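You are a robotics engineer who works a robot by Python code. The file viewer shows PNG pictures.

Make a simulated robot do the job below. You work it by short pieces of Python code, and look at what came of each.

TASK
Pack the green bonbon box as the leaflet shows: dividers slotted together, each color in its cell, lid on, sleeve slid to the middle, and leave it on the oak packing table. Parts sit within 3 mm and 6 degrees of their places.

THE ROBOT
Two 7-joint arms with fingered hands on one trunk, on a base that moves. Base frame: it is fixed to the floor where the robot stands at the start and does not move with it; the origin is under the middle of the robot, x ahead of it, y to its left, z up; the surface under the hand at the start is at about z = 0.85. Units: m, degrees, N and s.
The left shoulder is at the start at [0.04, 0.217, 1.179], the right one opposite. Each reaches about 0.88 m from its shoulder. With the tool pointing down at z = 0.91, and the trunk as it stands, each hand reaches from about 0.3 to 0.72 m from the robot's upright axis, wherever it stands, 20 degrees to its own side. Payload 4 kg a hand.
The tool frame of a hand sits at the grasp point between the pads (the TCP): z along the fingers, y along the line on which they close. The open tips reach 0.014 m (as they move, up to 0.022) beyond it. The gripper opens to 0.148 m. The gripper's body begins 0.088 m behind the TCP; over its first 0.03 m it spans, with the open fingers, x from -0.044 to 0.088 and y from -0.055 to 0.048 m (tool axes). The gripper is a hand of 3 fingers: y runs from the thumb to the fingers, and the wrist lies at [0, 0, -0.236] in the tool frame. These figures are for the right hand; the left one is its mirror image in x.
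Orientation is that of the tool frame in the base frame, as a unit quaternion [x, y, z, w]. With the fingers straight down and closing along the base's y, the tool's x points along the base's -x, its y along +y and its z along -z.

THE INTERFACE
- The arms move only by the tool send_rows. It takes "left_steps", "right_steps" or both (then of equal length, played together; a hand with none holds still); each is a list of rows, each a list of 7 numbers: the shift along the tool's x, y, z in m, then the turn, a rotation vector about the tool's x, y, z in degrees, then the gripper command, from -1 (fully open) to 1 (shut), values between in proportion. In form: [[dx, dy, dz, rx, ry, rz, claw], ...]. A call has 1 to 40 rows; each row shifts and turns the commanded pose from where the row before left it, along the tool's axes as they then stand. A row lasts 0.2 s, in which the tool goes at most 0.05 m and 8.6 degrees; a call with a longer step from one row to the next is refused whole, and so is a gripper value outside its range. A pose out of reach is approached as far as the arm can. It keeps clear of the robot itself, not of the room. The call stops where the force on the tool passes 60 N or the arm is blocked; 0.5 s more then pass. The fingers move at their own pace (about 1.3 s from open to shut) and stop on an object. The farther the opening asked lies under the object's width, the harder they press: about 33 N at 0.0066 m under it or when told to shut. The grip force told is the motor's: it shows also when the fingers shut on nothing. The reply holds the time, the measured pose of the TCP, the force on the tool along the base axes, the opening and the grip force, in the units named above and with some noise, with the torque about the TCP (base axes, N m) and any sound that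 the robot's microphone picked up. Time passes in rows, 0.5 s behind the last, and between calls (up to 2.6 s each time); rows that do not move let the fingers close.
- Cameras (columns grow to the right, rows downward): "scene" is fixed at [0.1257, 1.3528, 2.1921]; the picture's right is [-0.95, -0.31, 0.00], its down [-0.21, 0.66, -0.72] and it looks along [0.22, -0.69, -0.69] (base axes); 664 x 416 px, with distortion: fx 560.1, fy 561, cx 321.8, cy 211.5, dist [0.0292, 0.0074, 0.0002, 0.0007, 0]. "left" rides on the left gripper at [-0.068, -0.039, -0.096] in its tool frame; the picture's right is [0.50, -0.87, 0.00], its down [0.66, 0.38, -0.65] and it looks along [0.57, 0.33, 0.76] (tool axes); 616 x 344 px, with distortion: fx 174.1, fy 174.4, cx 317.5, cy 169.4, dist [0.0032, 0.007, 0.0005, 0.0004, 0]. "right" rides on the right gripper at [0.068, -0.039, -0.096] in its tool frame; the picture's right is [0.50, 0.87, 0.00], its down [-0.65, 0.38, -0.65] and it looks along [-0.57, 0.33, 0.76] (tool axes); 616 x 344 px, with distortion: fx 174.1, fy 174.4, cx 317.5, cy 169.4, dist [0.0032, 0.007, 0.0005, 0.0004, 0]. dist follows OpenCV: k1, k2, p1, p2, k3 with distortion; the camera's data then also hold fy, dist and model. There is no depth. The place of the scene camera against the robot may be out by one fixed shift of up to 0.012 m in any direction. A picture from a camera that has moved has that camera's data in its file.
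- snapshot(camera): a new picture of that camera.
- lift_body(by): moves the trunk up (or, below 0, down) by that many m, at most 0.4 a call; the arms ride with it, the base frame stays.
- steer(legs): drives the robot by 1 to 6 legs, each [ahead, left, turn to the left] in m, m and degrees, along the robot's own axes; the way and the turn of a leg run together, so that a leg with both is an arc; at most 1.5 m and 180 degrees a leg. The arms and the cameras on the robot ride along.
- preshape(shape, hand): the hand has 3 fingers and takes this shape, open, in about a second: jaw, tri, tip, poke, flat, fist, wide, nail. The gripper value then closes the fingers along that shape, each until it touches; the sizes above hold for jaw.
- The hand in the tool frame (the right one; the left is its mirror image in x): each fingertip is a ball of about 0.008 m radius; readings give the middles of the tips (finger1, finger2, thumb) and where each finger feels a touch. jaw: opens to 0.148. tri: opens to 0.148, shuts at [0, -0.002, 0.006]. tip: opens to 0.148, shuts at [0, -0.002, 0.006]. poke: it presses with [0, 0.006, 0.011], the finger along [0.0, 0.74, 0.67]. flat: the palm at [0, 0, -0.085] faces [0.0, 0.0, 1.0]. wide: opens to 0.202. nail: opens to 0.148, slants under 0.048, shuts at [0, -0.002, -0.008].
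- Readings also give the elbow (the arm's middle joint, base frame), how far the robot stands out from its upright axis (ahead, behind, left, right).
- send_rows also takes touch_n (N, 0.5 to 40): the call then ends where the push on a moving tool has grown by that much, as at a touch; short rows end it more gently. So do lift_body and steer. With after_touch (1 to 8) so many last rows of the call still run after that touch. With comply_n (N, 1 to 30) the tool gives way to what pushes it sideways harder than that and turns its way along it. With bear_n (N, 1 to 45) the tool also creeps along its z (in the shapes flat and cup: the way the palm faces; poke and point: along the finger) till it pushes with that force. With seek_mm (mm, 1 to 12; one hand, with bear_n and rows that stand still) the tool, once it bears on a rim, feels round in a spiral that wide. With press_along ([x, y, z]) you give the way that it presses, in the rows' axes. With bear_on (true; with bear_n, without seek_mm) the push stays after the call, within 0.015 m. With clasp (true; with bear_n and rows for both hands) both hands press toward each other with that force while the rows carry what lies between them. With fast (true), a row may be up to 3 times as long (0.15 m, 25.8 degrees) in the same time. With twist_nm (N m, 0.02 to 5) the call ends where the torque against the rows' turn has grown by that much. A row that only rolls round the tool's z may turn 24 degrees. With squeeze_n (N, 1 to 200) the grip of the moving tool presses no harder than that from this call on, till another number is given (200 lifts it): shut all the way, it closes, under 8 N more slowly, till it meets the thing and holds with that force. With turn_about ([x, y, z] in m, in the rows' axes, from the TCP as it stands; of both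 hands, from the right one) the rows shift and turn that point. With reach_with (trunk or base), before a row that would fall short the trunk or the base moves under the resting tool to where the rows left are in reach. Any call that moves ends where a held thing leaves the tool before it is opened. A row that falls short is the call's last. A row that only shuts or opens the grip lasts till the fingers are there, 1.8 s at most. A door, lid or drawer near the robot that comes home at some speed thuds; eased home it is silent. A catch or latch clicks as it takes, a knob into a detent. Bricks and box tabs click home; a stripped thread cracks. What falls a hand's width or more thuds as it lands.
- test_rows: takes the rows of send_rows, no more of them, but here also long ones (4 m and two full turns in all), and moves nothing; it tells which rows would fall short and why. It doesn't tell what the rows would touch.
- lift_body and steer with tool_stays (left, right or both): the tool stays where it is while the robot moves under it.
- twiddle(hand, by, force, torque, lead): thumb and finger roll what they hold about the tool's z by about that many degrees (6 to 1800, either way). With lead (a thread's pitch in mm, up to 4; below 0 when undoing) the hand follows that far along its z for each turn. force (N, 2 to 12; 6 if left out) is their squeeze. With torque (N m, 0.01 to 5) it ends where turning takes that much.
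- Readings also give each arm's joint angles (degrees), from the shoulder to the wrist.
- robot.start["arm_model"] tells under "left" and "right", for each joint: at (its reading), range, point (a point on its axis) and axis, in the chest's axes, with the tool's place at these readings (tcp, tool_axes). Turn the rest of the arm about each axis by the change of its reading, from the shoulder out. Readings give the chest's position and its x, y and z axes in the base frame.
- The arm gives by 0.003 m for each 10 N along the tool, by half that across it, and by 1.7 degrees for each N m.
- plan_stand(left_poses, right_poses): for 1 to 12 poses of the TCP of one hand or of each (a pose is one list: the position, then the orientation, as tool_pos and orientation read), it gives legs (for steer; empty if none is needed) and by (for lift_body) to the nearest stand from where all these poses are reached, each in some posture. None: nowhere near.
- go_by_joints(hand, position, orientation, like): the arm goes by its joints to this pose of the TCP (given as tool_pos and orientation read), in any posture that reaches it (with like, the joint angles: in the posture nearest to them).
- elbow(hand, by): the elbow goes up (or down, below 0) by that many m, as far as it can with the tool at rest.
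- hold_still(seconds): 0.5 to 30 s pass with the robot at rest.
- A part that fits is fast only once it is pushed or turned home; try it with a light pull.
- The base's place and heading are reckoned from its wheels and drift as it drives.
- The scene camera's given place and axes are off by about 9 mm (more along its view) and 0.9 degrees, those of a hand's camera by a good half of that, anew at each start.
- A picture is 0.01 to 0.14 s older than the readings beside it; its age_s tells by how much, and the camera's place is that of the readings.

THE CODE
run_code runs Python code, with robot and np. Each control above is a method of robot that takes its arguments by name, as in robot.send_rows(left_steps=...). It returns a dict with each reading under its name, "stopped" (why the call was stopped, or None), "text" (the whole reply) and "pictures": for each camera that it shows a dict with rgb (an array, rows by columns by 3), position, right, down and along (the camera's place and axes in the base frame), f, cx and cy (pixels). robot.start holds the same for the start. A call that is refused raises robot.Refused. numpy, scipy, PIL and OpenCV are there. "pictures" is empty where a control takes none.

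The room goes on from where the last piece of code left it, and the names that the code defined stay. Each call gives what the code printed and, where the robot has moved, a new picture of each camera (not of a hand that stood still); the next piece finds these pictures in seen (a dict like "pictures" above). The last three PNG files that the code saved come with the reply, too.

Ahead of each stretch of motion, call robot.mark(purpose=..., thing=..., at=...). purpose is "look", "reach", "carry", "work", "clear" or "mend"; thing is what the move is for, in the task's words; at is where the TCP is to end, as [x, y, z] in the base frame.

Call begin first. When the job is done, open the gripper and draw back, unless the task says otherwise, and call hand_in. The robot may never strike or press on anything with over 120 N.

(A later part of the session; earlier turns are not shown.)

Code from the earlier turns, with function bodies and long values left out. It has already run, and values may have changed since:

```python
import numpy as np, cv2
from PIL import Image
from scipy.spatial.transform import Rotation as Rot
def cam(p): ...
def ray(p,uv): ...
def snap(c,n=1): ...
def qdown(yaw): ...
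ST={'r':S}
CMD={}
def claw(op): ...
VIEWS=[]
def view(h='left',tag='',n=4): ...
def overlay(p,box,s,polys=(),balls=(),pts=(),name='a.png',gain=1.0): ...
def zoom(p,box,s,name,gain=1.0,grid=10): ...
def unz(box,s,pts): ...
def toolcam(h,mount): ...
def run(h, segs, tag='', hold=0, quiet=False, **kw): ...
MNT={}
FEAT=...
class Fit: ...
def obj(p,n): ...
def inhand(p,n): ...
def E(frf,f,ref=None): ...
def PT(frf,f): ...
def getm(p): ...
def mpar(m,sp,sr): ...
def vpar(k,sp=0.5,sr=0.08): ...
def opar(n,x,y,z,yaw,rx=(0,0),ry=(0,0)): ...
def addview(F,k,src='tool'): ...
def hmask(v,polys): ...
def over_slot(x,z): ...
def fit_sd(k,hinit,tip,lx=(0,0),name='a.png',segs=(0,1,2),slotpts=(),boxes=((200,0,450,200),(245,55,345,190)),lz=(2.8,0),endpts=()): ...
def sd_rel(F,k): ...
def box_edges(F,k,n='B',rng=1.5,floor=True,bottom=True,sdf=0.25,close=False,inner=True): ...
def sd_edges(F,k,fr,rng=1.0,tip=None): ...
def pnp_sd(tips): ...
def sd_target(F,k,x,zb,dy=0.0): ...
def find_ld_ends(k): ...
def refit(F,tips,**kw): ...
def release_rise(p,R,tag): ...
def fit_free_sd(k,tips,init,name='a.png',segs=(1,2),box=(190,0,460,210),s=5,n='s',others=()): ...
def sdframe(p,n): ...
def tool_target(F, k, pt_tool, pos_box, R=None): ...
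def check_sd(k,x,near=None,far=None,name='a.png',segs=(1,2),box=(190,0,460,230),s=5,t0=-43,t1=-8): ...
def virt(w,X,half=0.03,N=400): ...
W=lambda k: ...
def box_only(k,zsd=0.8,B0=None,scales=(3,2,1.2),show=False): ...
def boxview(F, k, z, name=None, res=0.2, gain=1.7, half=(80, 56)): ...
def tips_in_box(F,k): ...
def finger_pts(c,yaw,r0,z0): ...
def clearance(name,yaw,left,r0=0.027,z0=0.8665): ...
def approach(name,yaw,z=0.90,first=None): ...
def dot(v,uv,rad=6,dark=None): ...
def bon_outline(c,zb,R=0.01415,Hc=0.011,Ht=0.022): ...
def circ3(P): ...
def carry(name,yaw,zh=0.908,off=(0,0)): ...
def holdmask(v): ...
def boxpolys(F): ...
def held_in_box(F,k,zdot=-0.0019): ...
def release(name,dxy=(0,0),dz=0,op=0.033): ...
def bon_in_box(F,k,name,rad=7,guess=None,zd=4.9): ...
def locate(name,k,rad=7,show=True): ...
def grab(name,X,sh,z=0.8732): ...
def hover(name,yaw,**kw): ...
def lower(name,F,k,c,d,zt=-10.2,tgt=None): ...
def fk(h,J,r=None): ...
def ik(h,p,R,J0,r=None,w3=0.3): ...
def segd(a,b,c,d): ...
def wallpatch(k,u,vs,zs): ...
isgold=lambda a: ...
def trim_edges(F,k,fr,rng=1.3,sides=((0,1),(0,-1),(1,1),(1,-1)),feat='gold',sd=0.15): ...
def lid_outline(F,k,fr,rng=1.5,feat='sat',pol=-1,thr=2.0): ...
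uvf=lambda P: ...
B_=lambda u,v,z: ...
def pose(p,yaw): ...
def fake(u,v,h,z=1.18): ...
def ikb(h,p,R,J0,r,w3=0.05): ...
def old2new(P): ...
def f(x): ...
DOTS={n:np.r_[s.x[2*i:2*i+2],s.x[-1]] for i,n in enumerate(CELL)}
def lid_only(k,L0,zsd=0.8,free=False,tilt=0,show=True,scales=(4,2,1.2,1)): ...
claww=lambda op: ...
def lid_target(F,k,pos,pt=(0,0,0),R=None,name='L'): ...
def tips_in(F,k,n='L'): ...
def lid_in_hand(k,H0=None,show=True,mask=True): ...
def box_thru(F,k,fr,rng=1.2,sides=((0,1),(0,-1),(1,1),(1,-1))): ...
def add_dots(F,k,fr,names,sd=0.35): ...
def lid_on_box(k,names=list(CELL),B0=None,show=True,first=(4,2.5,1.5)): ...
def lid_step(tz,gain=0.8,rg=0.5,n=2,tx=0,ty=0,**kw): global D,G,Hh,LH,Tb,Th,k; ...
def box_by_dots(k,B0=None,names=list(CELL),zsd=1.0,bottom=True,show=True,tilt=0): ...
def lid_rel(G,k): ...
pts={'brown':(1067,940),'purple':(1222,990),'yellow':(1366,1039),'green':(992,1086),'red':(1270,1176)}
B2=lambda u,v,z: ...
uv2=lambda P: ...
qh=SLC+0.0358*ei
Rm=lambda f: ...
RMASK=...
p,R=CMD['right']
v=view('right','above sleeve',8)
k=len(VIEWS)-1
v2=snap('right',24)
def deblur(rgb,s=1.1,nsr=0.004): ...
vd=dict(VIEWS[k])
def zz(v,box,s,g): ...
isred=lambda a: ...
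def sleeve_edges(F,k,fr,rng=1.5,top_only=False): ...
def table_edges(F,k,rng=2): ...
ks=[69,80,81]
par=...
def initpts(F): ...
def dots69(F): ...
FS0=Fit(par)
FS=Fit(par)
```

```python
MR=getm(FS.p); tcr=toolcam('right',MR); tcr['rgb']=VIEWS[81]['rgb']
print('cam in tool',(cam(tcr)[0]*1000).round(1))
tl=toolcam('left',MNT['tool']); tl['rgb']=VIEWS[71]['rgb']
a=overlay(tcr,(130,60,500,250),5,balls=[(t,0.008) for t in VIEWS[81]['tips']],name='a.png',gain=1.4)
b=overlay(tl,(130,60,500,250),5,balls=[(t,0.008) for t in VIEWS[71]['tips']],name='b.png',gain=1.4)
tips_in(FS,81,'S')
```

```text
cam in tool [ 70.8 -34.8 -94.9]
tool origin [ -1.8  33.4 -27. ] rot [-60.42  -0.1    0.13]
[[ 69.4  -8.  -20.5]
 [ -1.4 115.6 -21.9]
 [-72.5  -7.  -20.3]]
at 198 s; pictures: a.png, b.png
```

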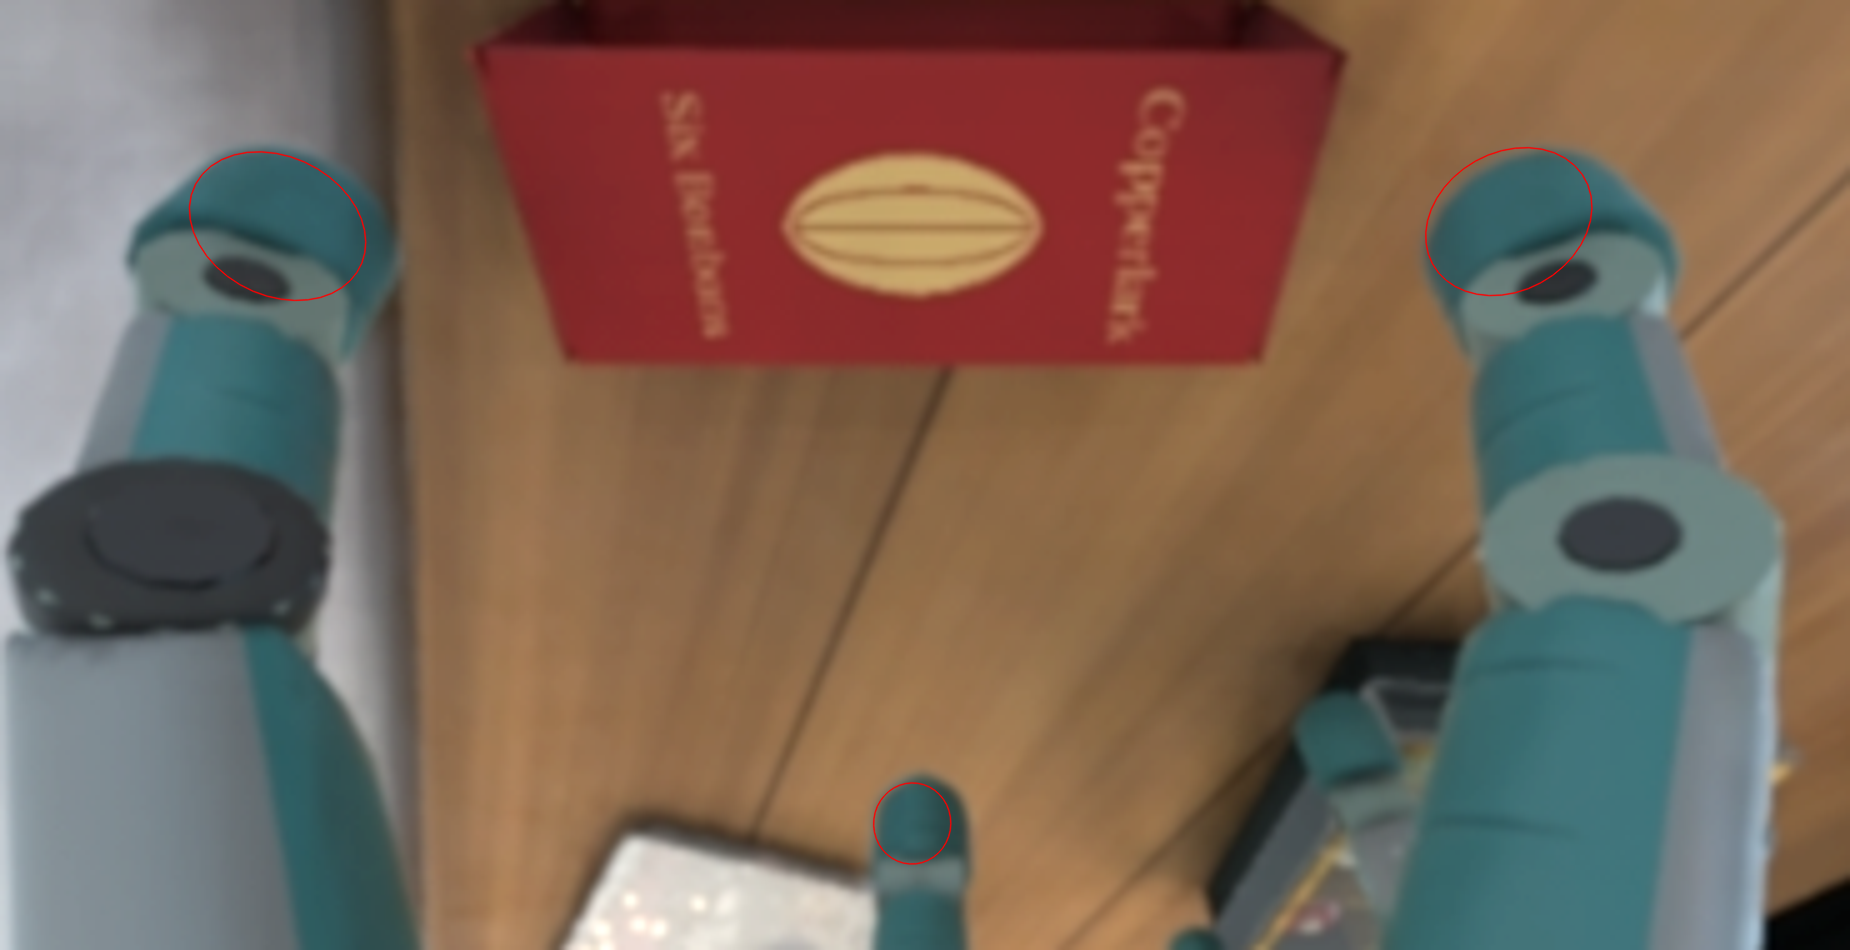

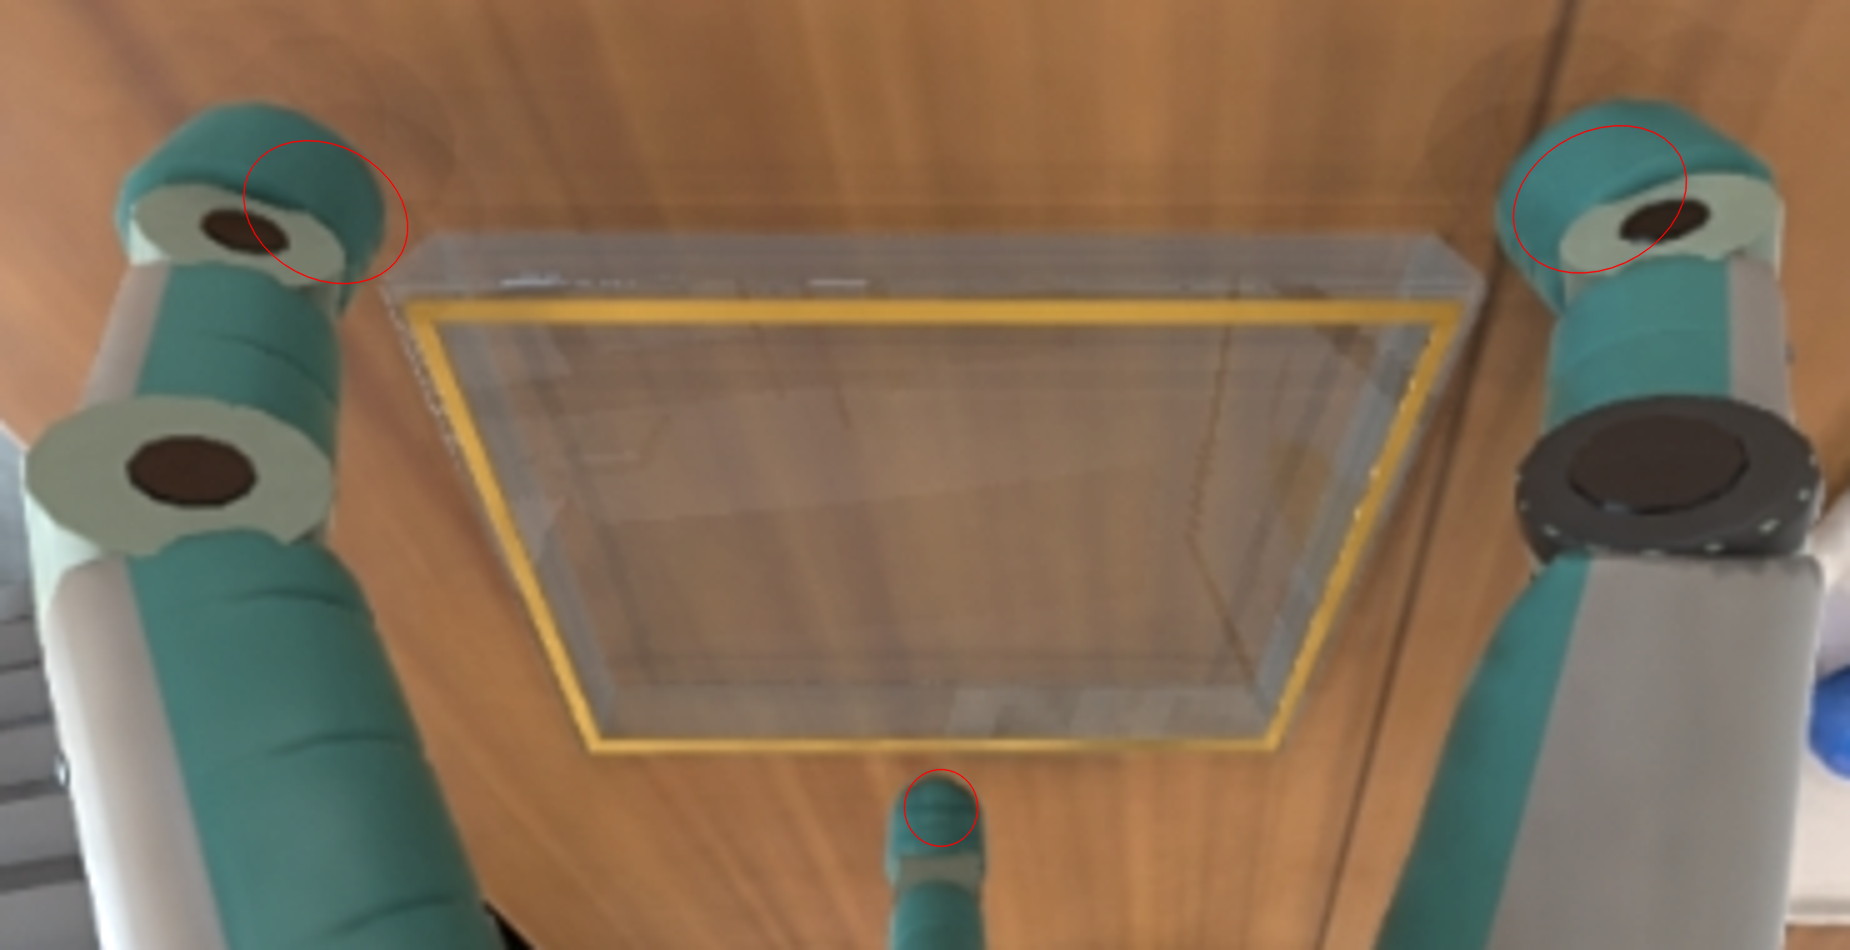

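```python
import inspect
ps=snap('scene',3); pl=snap('left',3); pr=snap('right',3)
Image.fromarray(ps['rgb']).resize((1328,832),Image.BICUBIC).save('s.png')
Image.fromarray(pl['rgb']).resize((1540,860),Image.BICUBIC).save('l.png')
Image.fromarray(pr['rgb']).resize((1540,860),Image.BICUBIC).save('r.png')
r=ST['r']
for k in r:
    if k not in('pictures','text'): print(k,r[k])
print(FS.p)
```

```text
stopped None
t 198.4
left_tool_pos [0.5729, -0.3206, 0.8823]
left_orientation [-0.304, 0.953, -0.002, 0.01]
left_wrist_force [-0.1, -0.4, -0.5]
left_moment [0.01, 0.0, 0.0]
left_opening 0.1381
left_gripper_force 6.8
left_shape wide
left_fingertips [[-0.0617, 0.0337, 0.0081], [0.0674, 0.0379, 0.0046], [-0.0004, -0.0737, 0.0083]]
left_touch [[-0.0582, 0.037, 0.002], [0.0629, 0.0368, -0.0015], [0.0047, -0.0714, -0.0002]]
left_joint angles [83.9, 11.4, -91.9, 96.7, -131.6, 106.5, 2.8]
left_elbow [0.5366, -0.0396, 1.1391]
right_tool_pos [0.7383, -0.4608, 0.9167]
right_orientation [-0.576, 0.817, 0.001, 0.0]
right_wrist_force [0.7, -0.4, 1.1]
right_moment [-0.01, -0.03, -0.02]
right_opening 0.148
right_gripper_force 0.1
right_shape jaw
right_fingertips [[0.0712, 0.0414, 0.0066], [-0.0713, 0.0409, 0.0053], [0.0002, -0.0815, 0.0065]]
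right_joint angles [90.3, 15.0, -95.8, 53.0, -118.6, 103.2, 19.6]
right_elbow [0.4833, -0.5844, 1.1748]
right joints allow a turn about the tool's z of [170.0, -190.0]
trunk travel left (down, up) [-0.348, 0.158]
robot x, y, heading [0.112, -0.263, -5.7]
stands out [0.733, 0.276, 0.313, 0.355]
chest position [0.119, -0.2626, 1.1765]
chest axes [[0.9952, -0.0979, -0.0055], [0.0979, 0.9952, 0.0005], [0.0054, -0.0011, 1.0]]
{'mx': np.float64(5.031715677320501), 'my': np.float64(-0.9448129023063007), 'mz': np.float64(0.6491983843049286), 'ma': np.float64(0.18578086890597068), 'mb': np.float64(0.1835183134771565), 'mc': np.float64(0.2516501119080725), 'Sx': np.float64(742.8219622884643), 'Sy': np.float64(-494.3071867317134), 'Sz': np.float64(889.6146120041689), 'Syaw': np.float64(10.052720103221354), 'Srx': 0.0, 'Sry': 0.0, 'Ls': np.float64(108.4774612722084), 'Ws': np.float64(43.21588412405367), 'Hs': np.float64(39.992739867068295), 'Tx': np.float64(329.9487126363677), 'Ty': np.float64(-499.9755188741598), 'Taz': np.float64(-9.613669781546168), 'Td': 495.0, 'Bx': np.float64(551.4934006691593), 'By': np.float64(-324.76130283583865), 'Bz': np.float64(880.2722514734783), 'Byaw': np.float64(95.82162837946052), 'Brx': 0.0, 'Bry': 0.0, 'v69x': np.float64(-0.06640834855653631), 'v69y': np.float64(-0.01904738559258197), 'v69z': np.float64(0.5837409704251587), 'v69a': np.float64(0.005148195222155024), 'v69b': np.float64(-0.037930081651357486), 'v69c': np.float64(-0.02718965083408239), 'v80x': np.float64(-1.2406816432424745), 'v80y': np.float64(0.31454185197331697), 'v80z': np.float64(-0.5188618493548267), 'v80a': np.float64(-0.027945577519591487), 'v80b': np.float64(-0.05248649053916789), 'v80c': np.float64(-0.03788066263786777), 'v81x': np.float64(0.694875198077013), 'v81y': np.float64(-0.24492965796412716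), 'v81z': np.float64(-0.05014758612939558), 'v81a': np.float64(-0.013903925989527137), 'v81b': np.float64(0.0765337537445248), 'v81c': np.float64(0.09926894573476866)}
at 198 s; pictures: s.png, l.png, r.png
```

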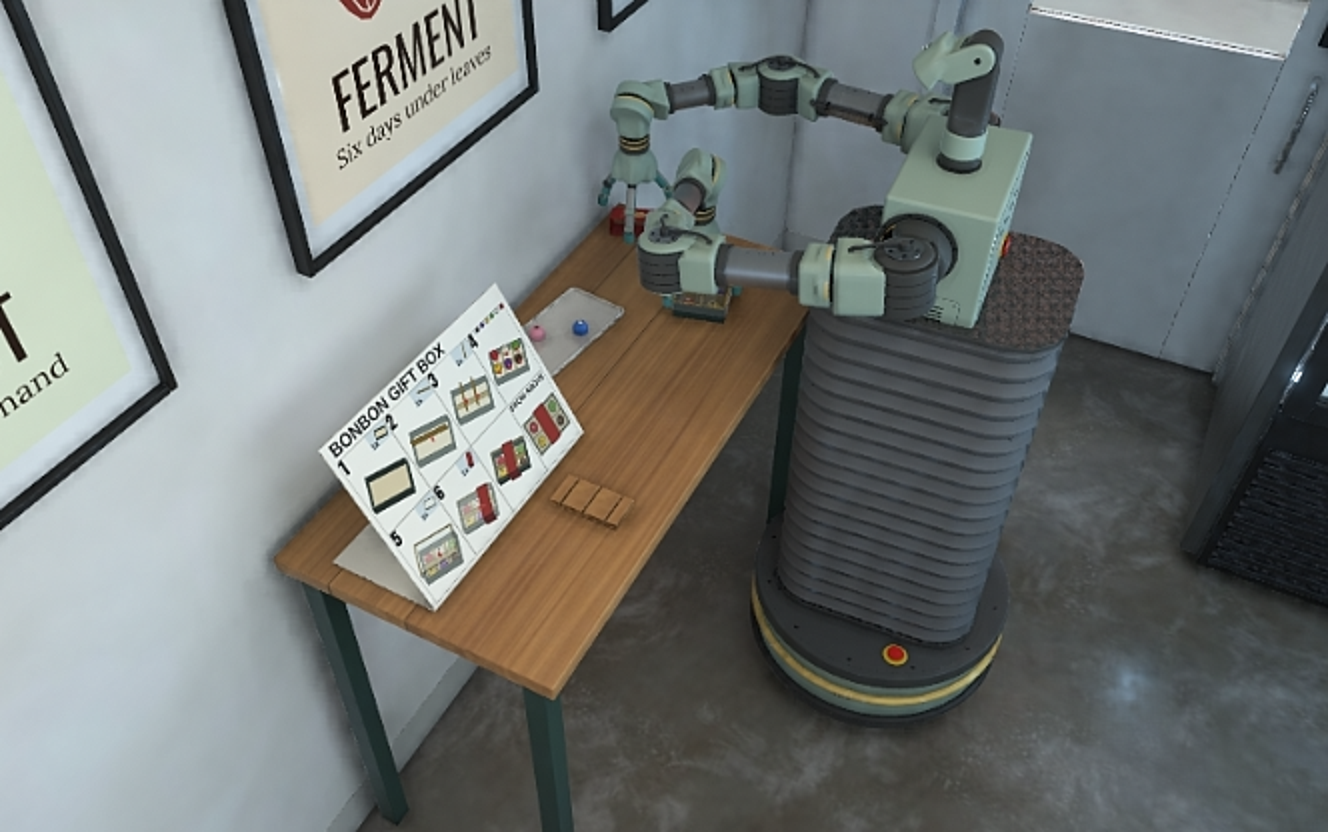

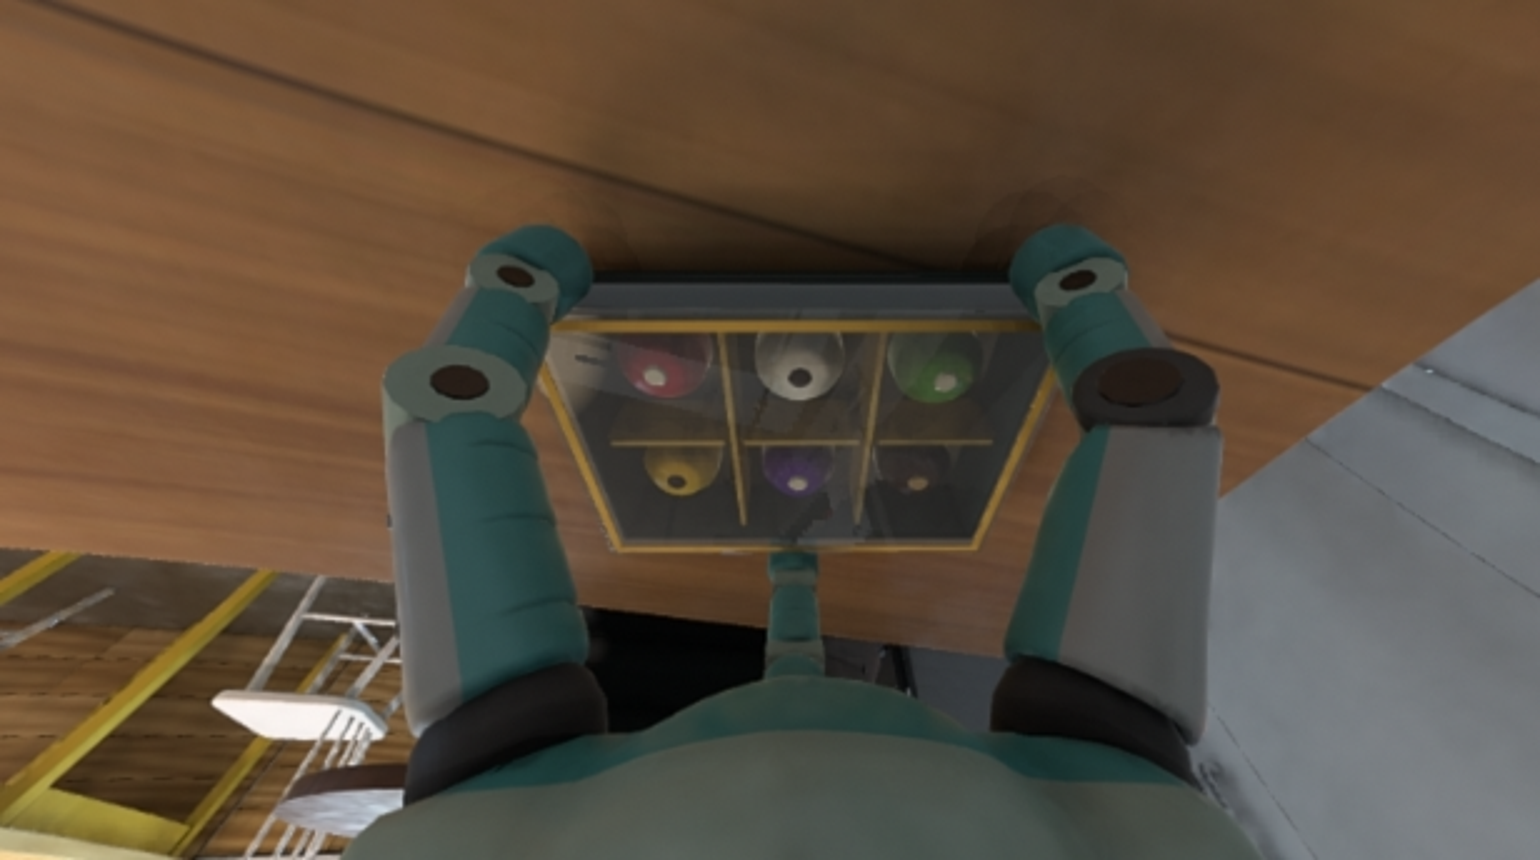

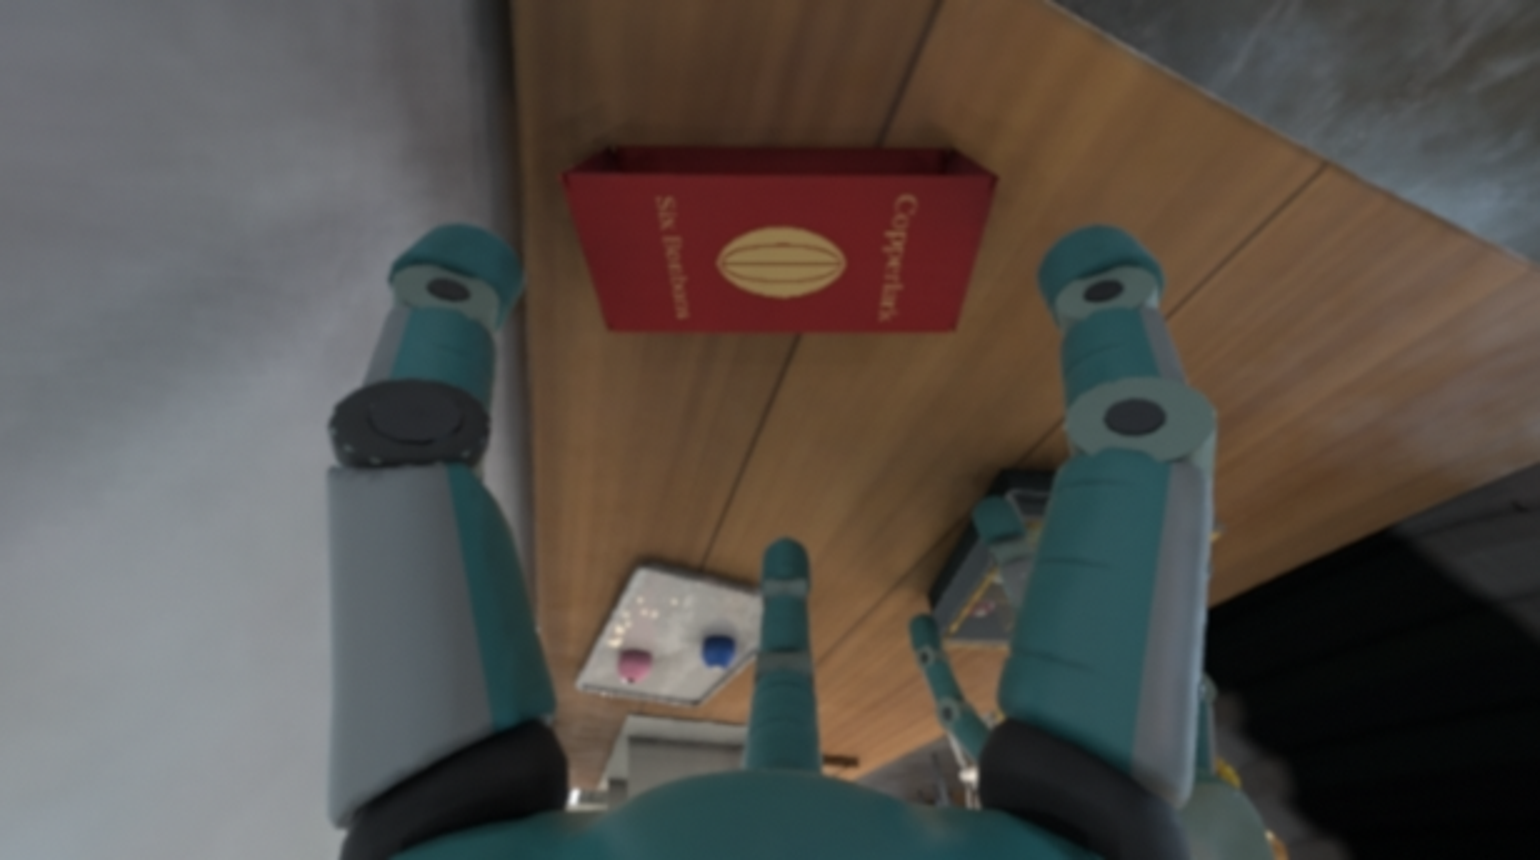

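```python
tgt=np.array([0.7391,-0.4568,0.8725])
robot.mark(purpose='reach',thing='sleeve',at=[float(x) for x in tgt])
r=run('right',[([(tgt,qdown(70.5),claw(0.142))],dict(step=0.012))],'down to sleeve')
p=view('right','at sleeve',4); print(len(VIEWS)-1)
Image.fromarray(p['rgb']).resize((1540,860),Image.BICUBIC).save('r.png')
```

```text
down to sleeve rows 5 stopped None pos [ 0.7381 -0.4586  0.873 ] yaw 70.37 err mm [-1.  -1.8  0.5] eang [ 0.12  0.23 -0.13]
   F [0.0, -0.3, 0.7] M [0.02, 0.04, 0.06] open 0.1419 grip 0.0 J [86.0, 14.2, -95.6, 51.3, -119.2, 98.9, 20.9]
   tips [[0.0673, 0.0388, 0.0059], [-0.0676, 0.0392, 0.006], [0.0001, -0.0789, 0.0058]]
   extra left_touch [[-0.0579, 0.0368, 0.0017], [0.0638, 0.037, -0.0027], [0.0045, -0.0718, 0.0004]]
82
at 200 s; pictures: scene, right, r.png
```

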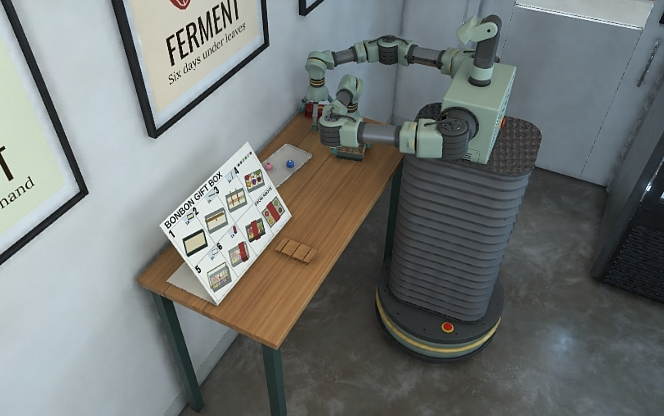

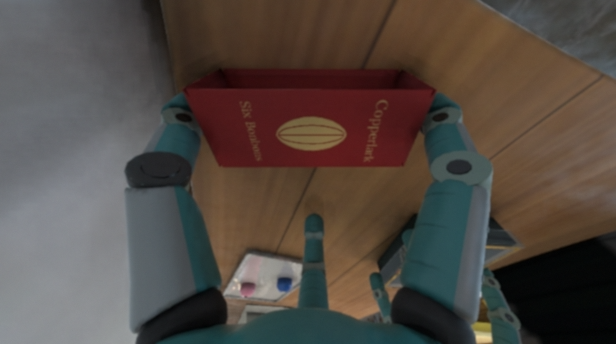

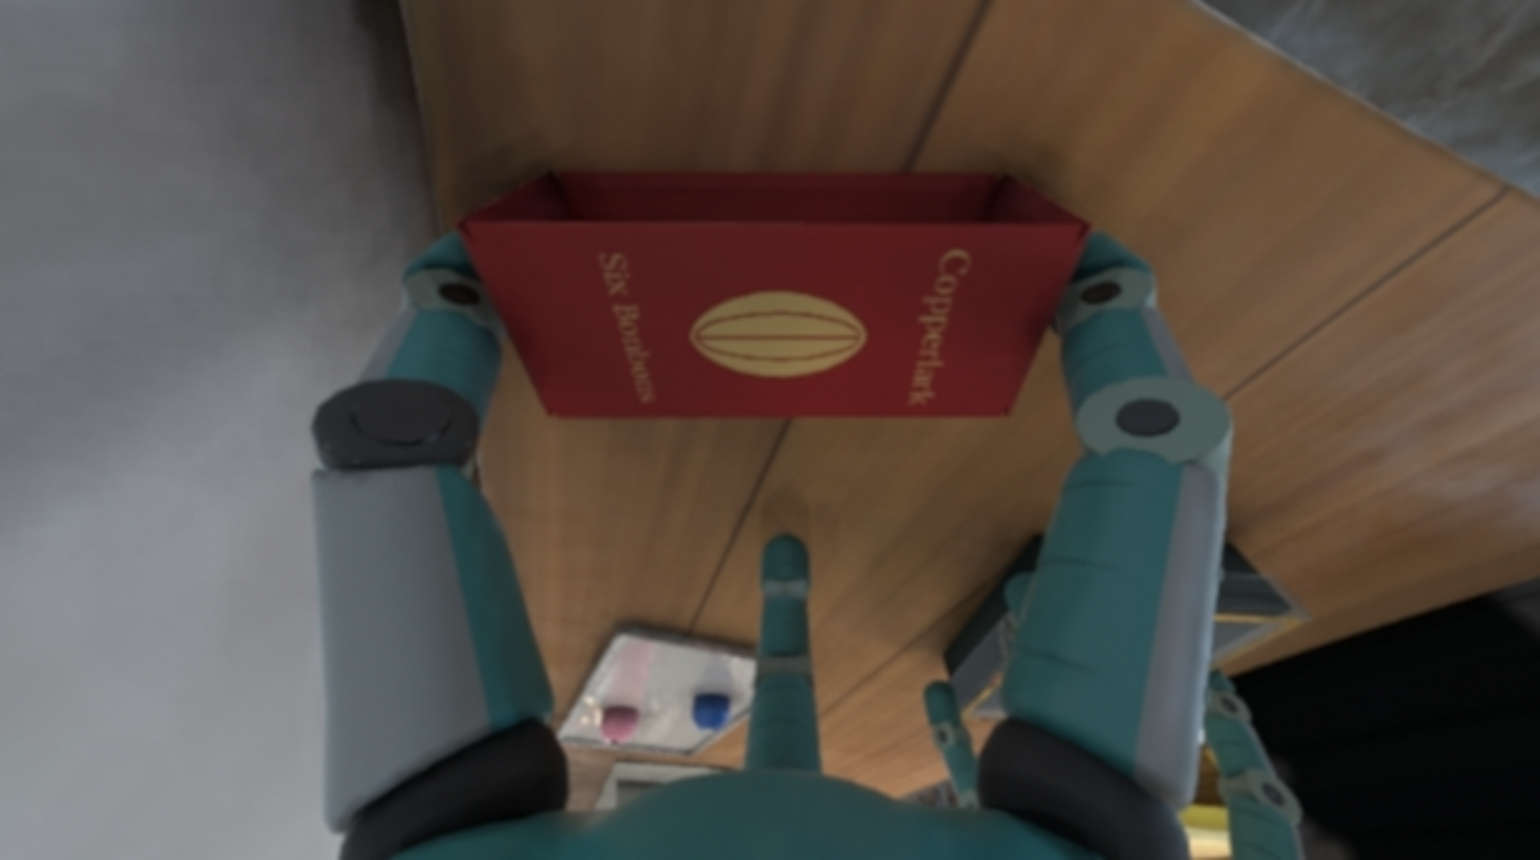

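```python
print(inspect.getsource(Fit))
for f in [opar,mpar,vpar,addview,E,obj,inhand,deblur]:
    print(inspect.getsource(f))
p=snap('right',16)
zoom(p,(175,55,255,115),16,'a.png',gain=2.2)
zoom(p,(370,55,450,115),16,'b.png',gain=2.2)
```

```text
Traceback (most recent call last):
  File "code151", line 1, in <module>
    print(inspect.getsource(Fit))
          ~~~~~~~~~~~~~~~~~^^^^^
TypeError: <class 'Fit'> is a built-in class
at 200 s; pictures: none, as the robot has not moved
```

```python
p=snap('right',16)
zoom(p,(175,55,255,115),16,'a.png',gain=2.2)
zoom(p,(370,55,450,115),16,'b.png',gain=2.2)
```

```text
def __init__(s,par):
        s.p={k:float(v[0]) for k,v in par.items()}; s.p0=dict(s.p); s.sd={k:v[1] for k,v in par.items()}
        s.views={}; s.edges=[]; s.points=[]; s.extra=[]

at 200 s; pictures: a.png, b.png
```

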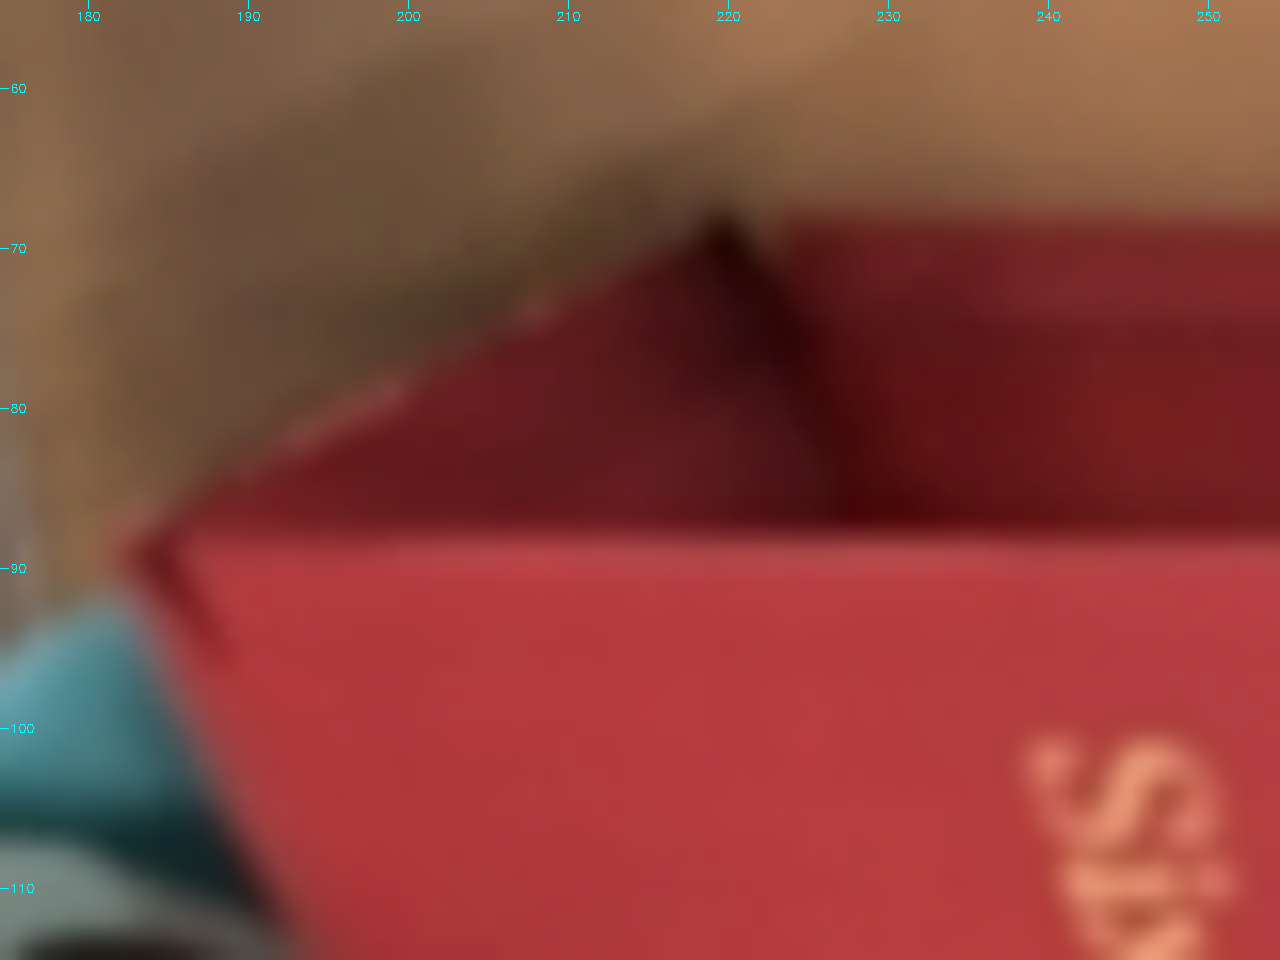

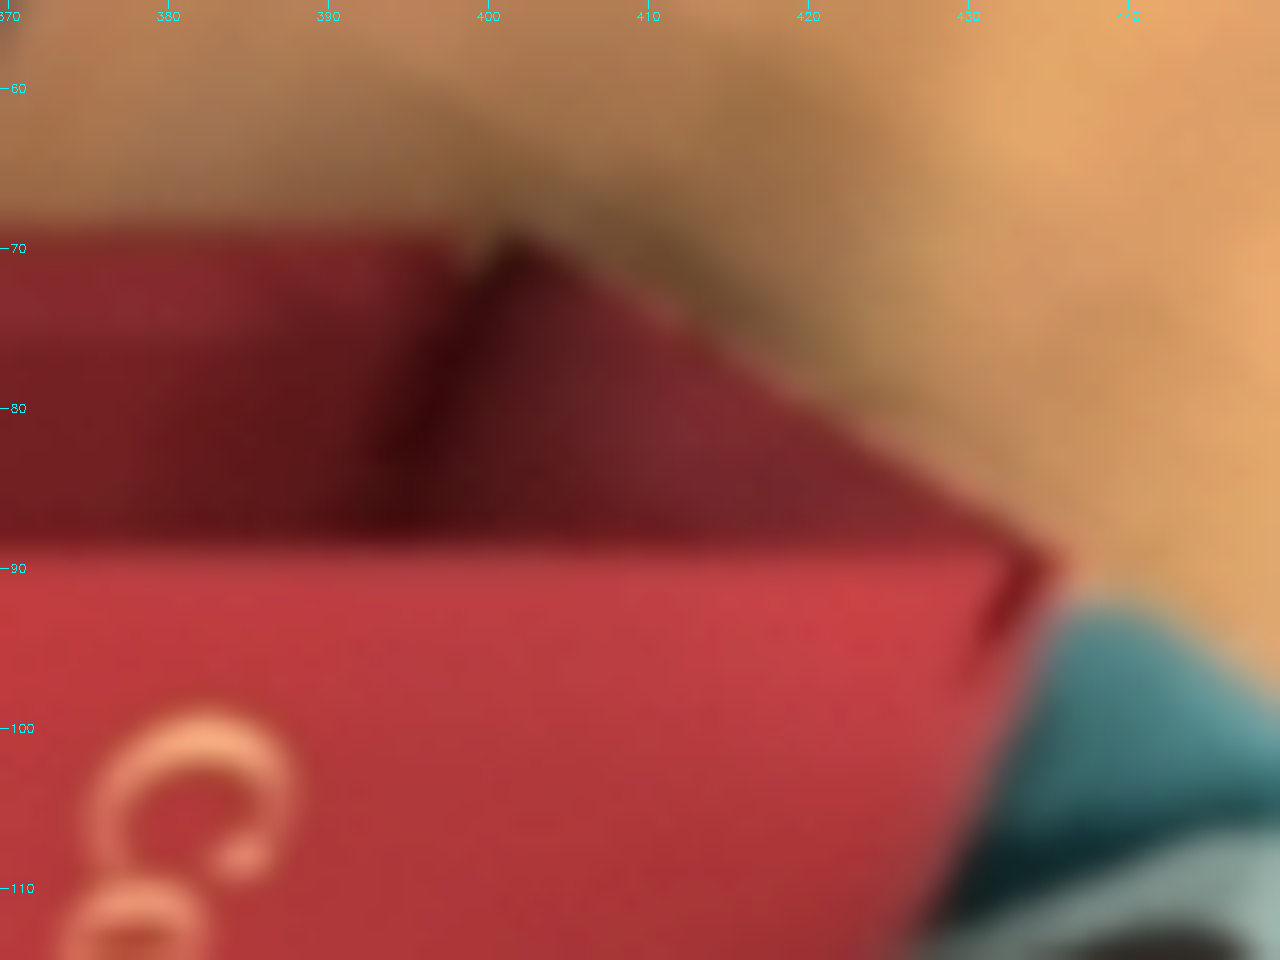

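```python
VIEWS[82]['rgb']=p['rgb']
def sleeve_fit(ks,S0=None,show=True,free_dims=True,mount=None):
    m=MR if mount is None else mount
    S0=S0 or [FS.p['Sx'],FS.p['Sy'],FS.p['Sz'],FS.p['Syaw']]
    par={**mpar(m,0,0),**opar('S',*S0),'Ls':(FS.p['Ls'],3 if free_dims else 0),'Ws':(FS.p['Ws'],3 if free_dims else 0),'Hs':(FS.p['Hs'],3 if free_dims else 0)}
    for k in ks: par.update(vpar(k,0.5,0.1))
    F=Fit(par)
    for k in ks: addview(F,k)
    for k in ks: sleeve_edges(F,k,lambda p:obj(p,'S'),rng=2.0)
    F.extra.append(lambda p:(p['Sz']-p['Hs']-849.5)/0.7)
    F.solve(show=show); return F
F=sleeve_fit([80,81,82]); F.report(); tips_in(F,82,'S')
F.draw(82,(160,50,460,190),5,'a.png')
```

```text
cost 34.2 Sx=742.55(0.47)  Sy=-493.97(0.56)  Sz=889.56(0.78)  Syaw=9.99(0.08)  Ls=108.63(0.62)  Ws=43.21(0.26)  Hs=40.43(0.44)  v80x=-1.20(0.63)  v80y=0.48(0.56)  v80z=-0.22(0.51)  v80a=-0.02(0.10)  v80b=0.03(0.11)  v80c=-0.00(0.09)  v81x=0.14(0.45)  v81y=0.04(0.45)  v81z=0.01(0.38)  v81a=-0.01(0.09)  v81b=-0.01(0.09)  v81c=0.01(0.08)  v82x=0.25(0.47)  v82y=-0.79(0.52)  v82z=0.96(0.47)  v82a=-0.15(0.13)  v82b=-0.01(0.09)  v82c=-0.00(0.08)
[0:80 n16 0.00/0.18] [1:80 n17 0.00/0.22] [2:80 n37 0.03/0.11] [3:80 n43 0.18/0.07] [4:80 n37 -0.17/0.09] [5:80 n3 0.10/0.09] [6:80 n5 -0.00/0.10] [7:81 n24 0.03/0.15] [8:81 n24 0.03/0.12] [9:81 n52 0.04/0.27] [10:81 n60 0.17/0.12] [11:81 n52 0.07/0.15] [12:81 n7 -0.05/0.13] [13:81 n8 -0.23/0.26] [14:82 n26 0.04/0.50] [15:82 n27 0.01/0.31] [16:82 n60 -0.05/0.09] [17:82 n60 0.31/0.25] [18:82 n60 0.06/0.12] [19:82 n13 -0.27/0.22] [20:82 n15 -0.19/0.31]
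tool origin [-1.8 34.5 15.8] rot [-60.38  -0.01   0.22]
[[ 65.2  -4.8  21.5]
 [ -1.2 112.7  21.8]
 [-70.4  -4.6  21.9]]
at 200 s; pictures: a.png
```

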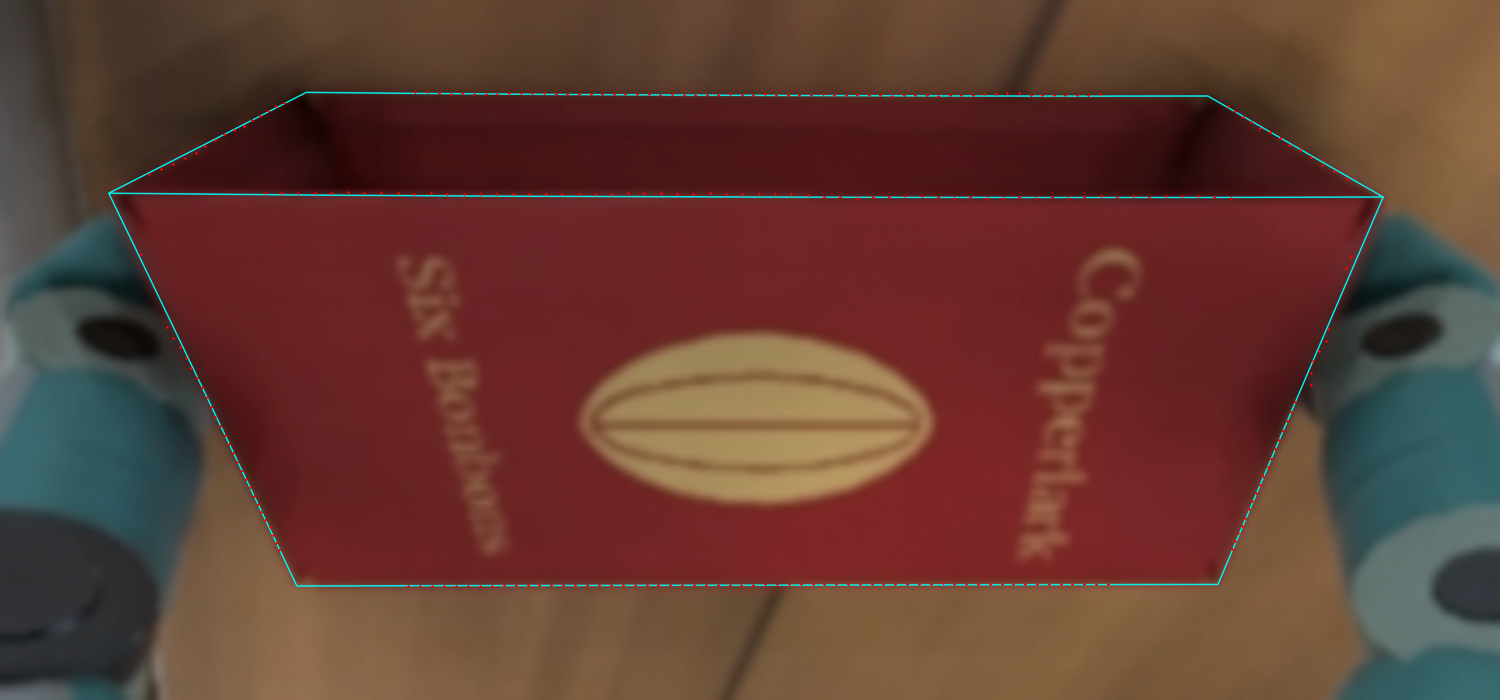

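```python
tc=toolcam('right',MR)
print(cam(tc)[0])
def onplane(uv,n,d):
    c=cam(tc)[0]; rr=ray(tc,np.array(uv,float))
    rr=np.array(rr[1] if isinstance(rr,tuple) else rr).reshape(-1)
    t=(d-n@c)/(n@rr); return c+t*rr
camdir=np.array([np.cos(np.radians(-30)),np.sin(np.radians(-30)),0])
for nm,az,pts in [('f1',30,[(440,117),(458.5,166.5)]),('th',-90,[(183.5,117),(159.5,168)])]:
    e=np.array([np.cos(np.radians(az)),np.sin(np.radians(az)),0]); n=np.cross([0,0,1],e); n*=np.sign(n@camdir)
    for uv in pts:
        for hw in (0.008,0.010):
            X=onplane(uv,n,hw); print(nm,uv,hw,'r %.1f z %.1f'%(X@e*1000,X[2]*1000))
zoom(VIEWS[82],(395,80,500,200),12,'a.png',gain=1.8)
```

```text
[ 0.0707655  -0.03478678 -0.09488956]
f1 (440, 117) 0.008 r 75.5 z -19.2
f1 (440, 117) 0.01 r 74.4 z -21.8
f1 (458.5, 166.5) 0.008 r 66.7 z -49.0
f1 (458.5, 166.5) 0.01 r 65.9 z -50.6
th (183.5, 117) 0.008 r 72.4 z -14.6
th (183.5, 117) 0.01 r 71.2 z -17.2
th (159.5, 168) 0.008 r 63.2 z -47.0
th (159.5, 168) 0.01 r 62.3 z -48.6
at 200 s; pictures: a.png
```

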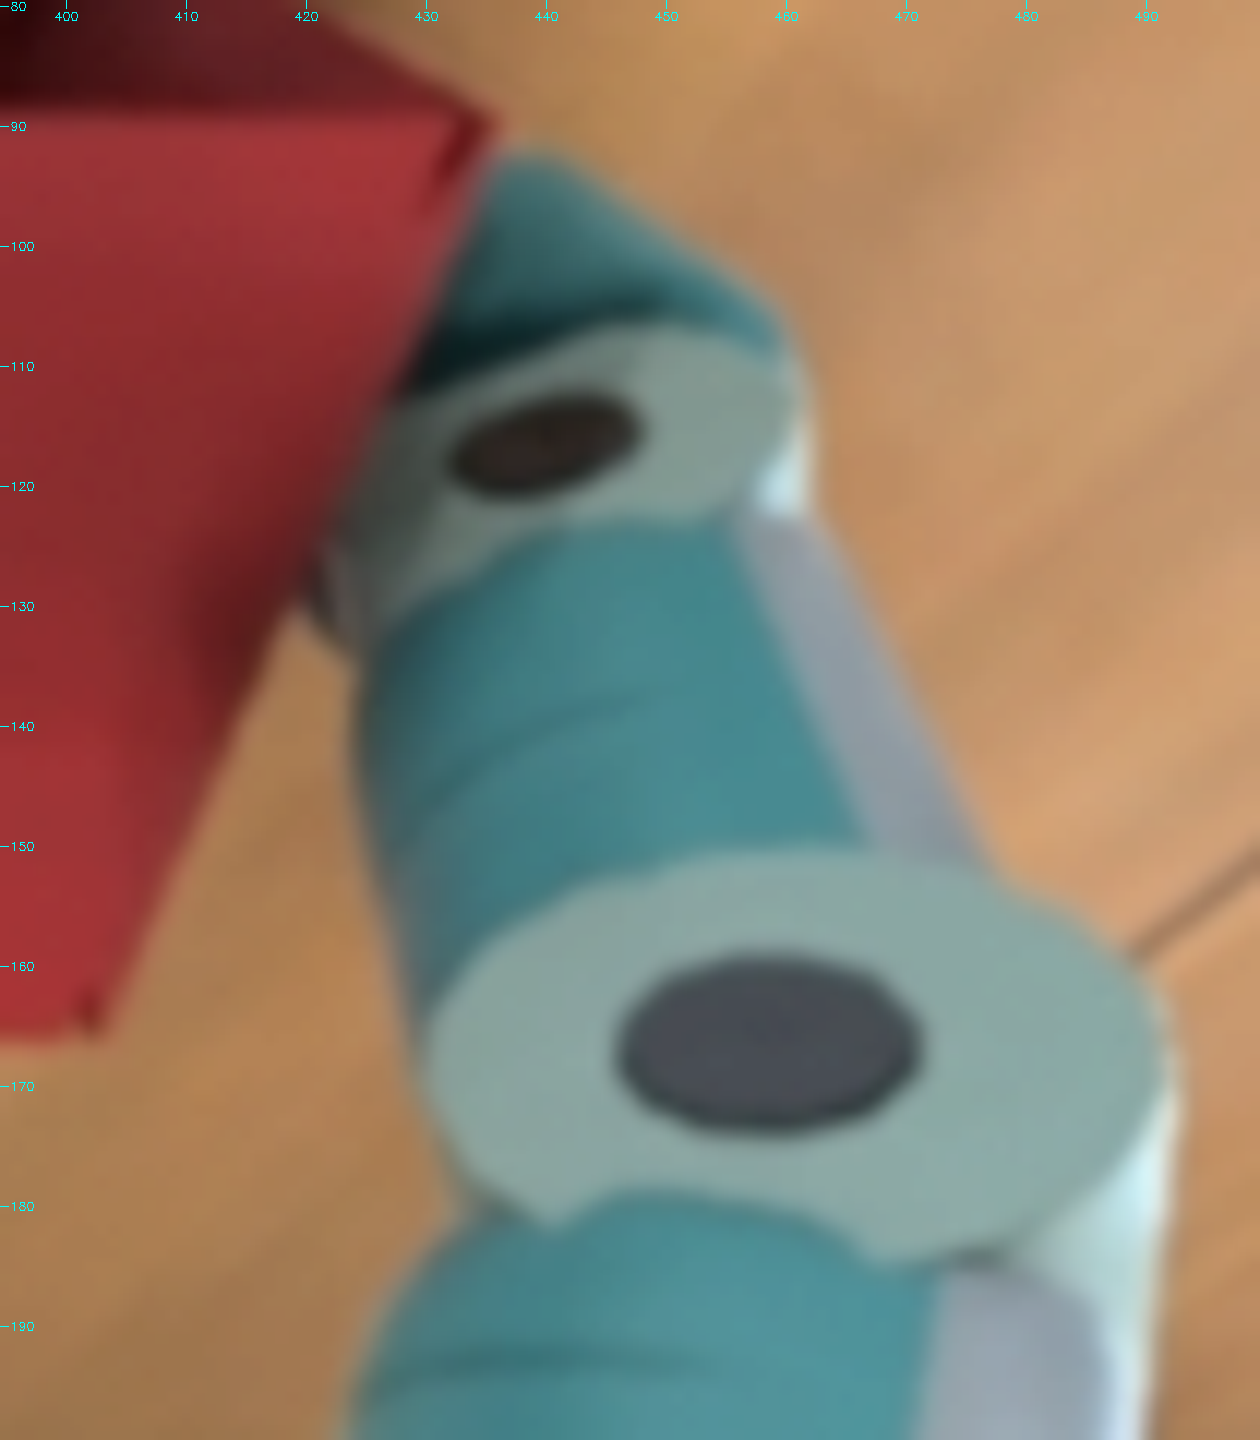

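```python
tgt=np.array([0.7391,-0.4568,0.8805])
robot.mark(purpose='reach',thing='sleeve',at=[float(x) for x in tgt])
r=run('right',[([(tgt,qdown(70.5),claw(0.138))],dict(n=2,ease=False)),([(tgt,qdown(70.5),claw(0.120))],dict(n=4,ease=False))],'pinch sleeve',hold=1,squeeze_n=10)
p=view('right','pinch sleeve',8); print(len(VIEWS)-1)
Image.fromarray(p['rgb']).resize((1540,860),Image.BICUBIC).save('r.png')
```

```text
pinch sleeve rows 7 stopped None pos [ 0.739  -0.4579  0.8808] yaw 70.37 err mm [-0.1 -1.1  0.3] eang [ 0.12  0.23 -0.13]
   F [-0.7, -0.8, 0.1] M [0.02, -0.03, 0.03] open 0.1198 grip 1.9 J [86.8, 14.3, -95.7, 51.8, -119.0, 99.7, 20.9]
   tips [[0.0619, 0.0358, 0.0061], [-0.0552, 0.0325, 0.0082], [0.0004, -0.0685, 0.0058]]
   extra left_mean force [0.05, 0.04, -0.28]
   extra left_touch [[-0.0575, 0.0367, 0.0023], [0.0624, 0.0369, -0.0017], [0.0049, -0.0715, -0.0003]]
   extra right_mean force [-0.1, -0.2, 0.03]
   extra right_touch [[0.0597, 0.0311, 0.0062], None, [0.0036, -0.0632, 0.0005]]
83
at 203 s; pictures: scene, right, r.png
```

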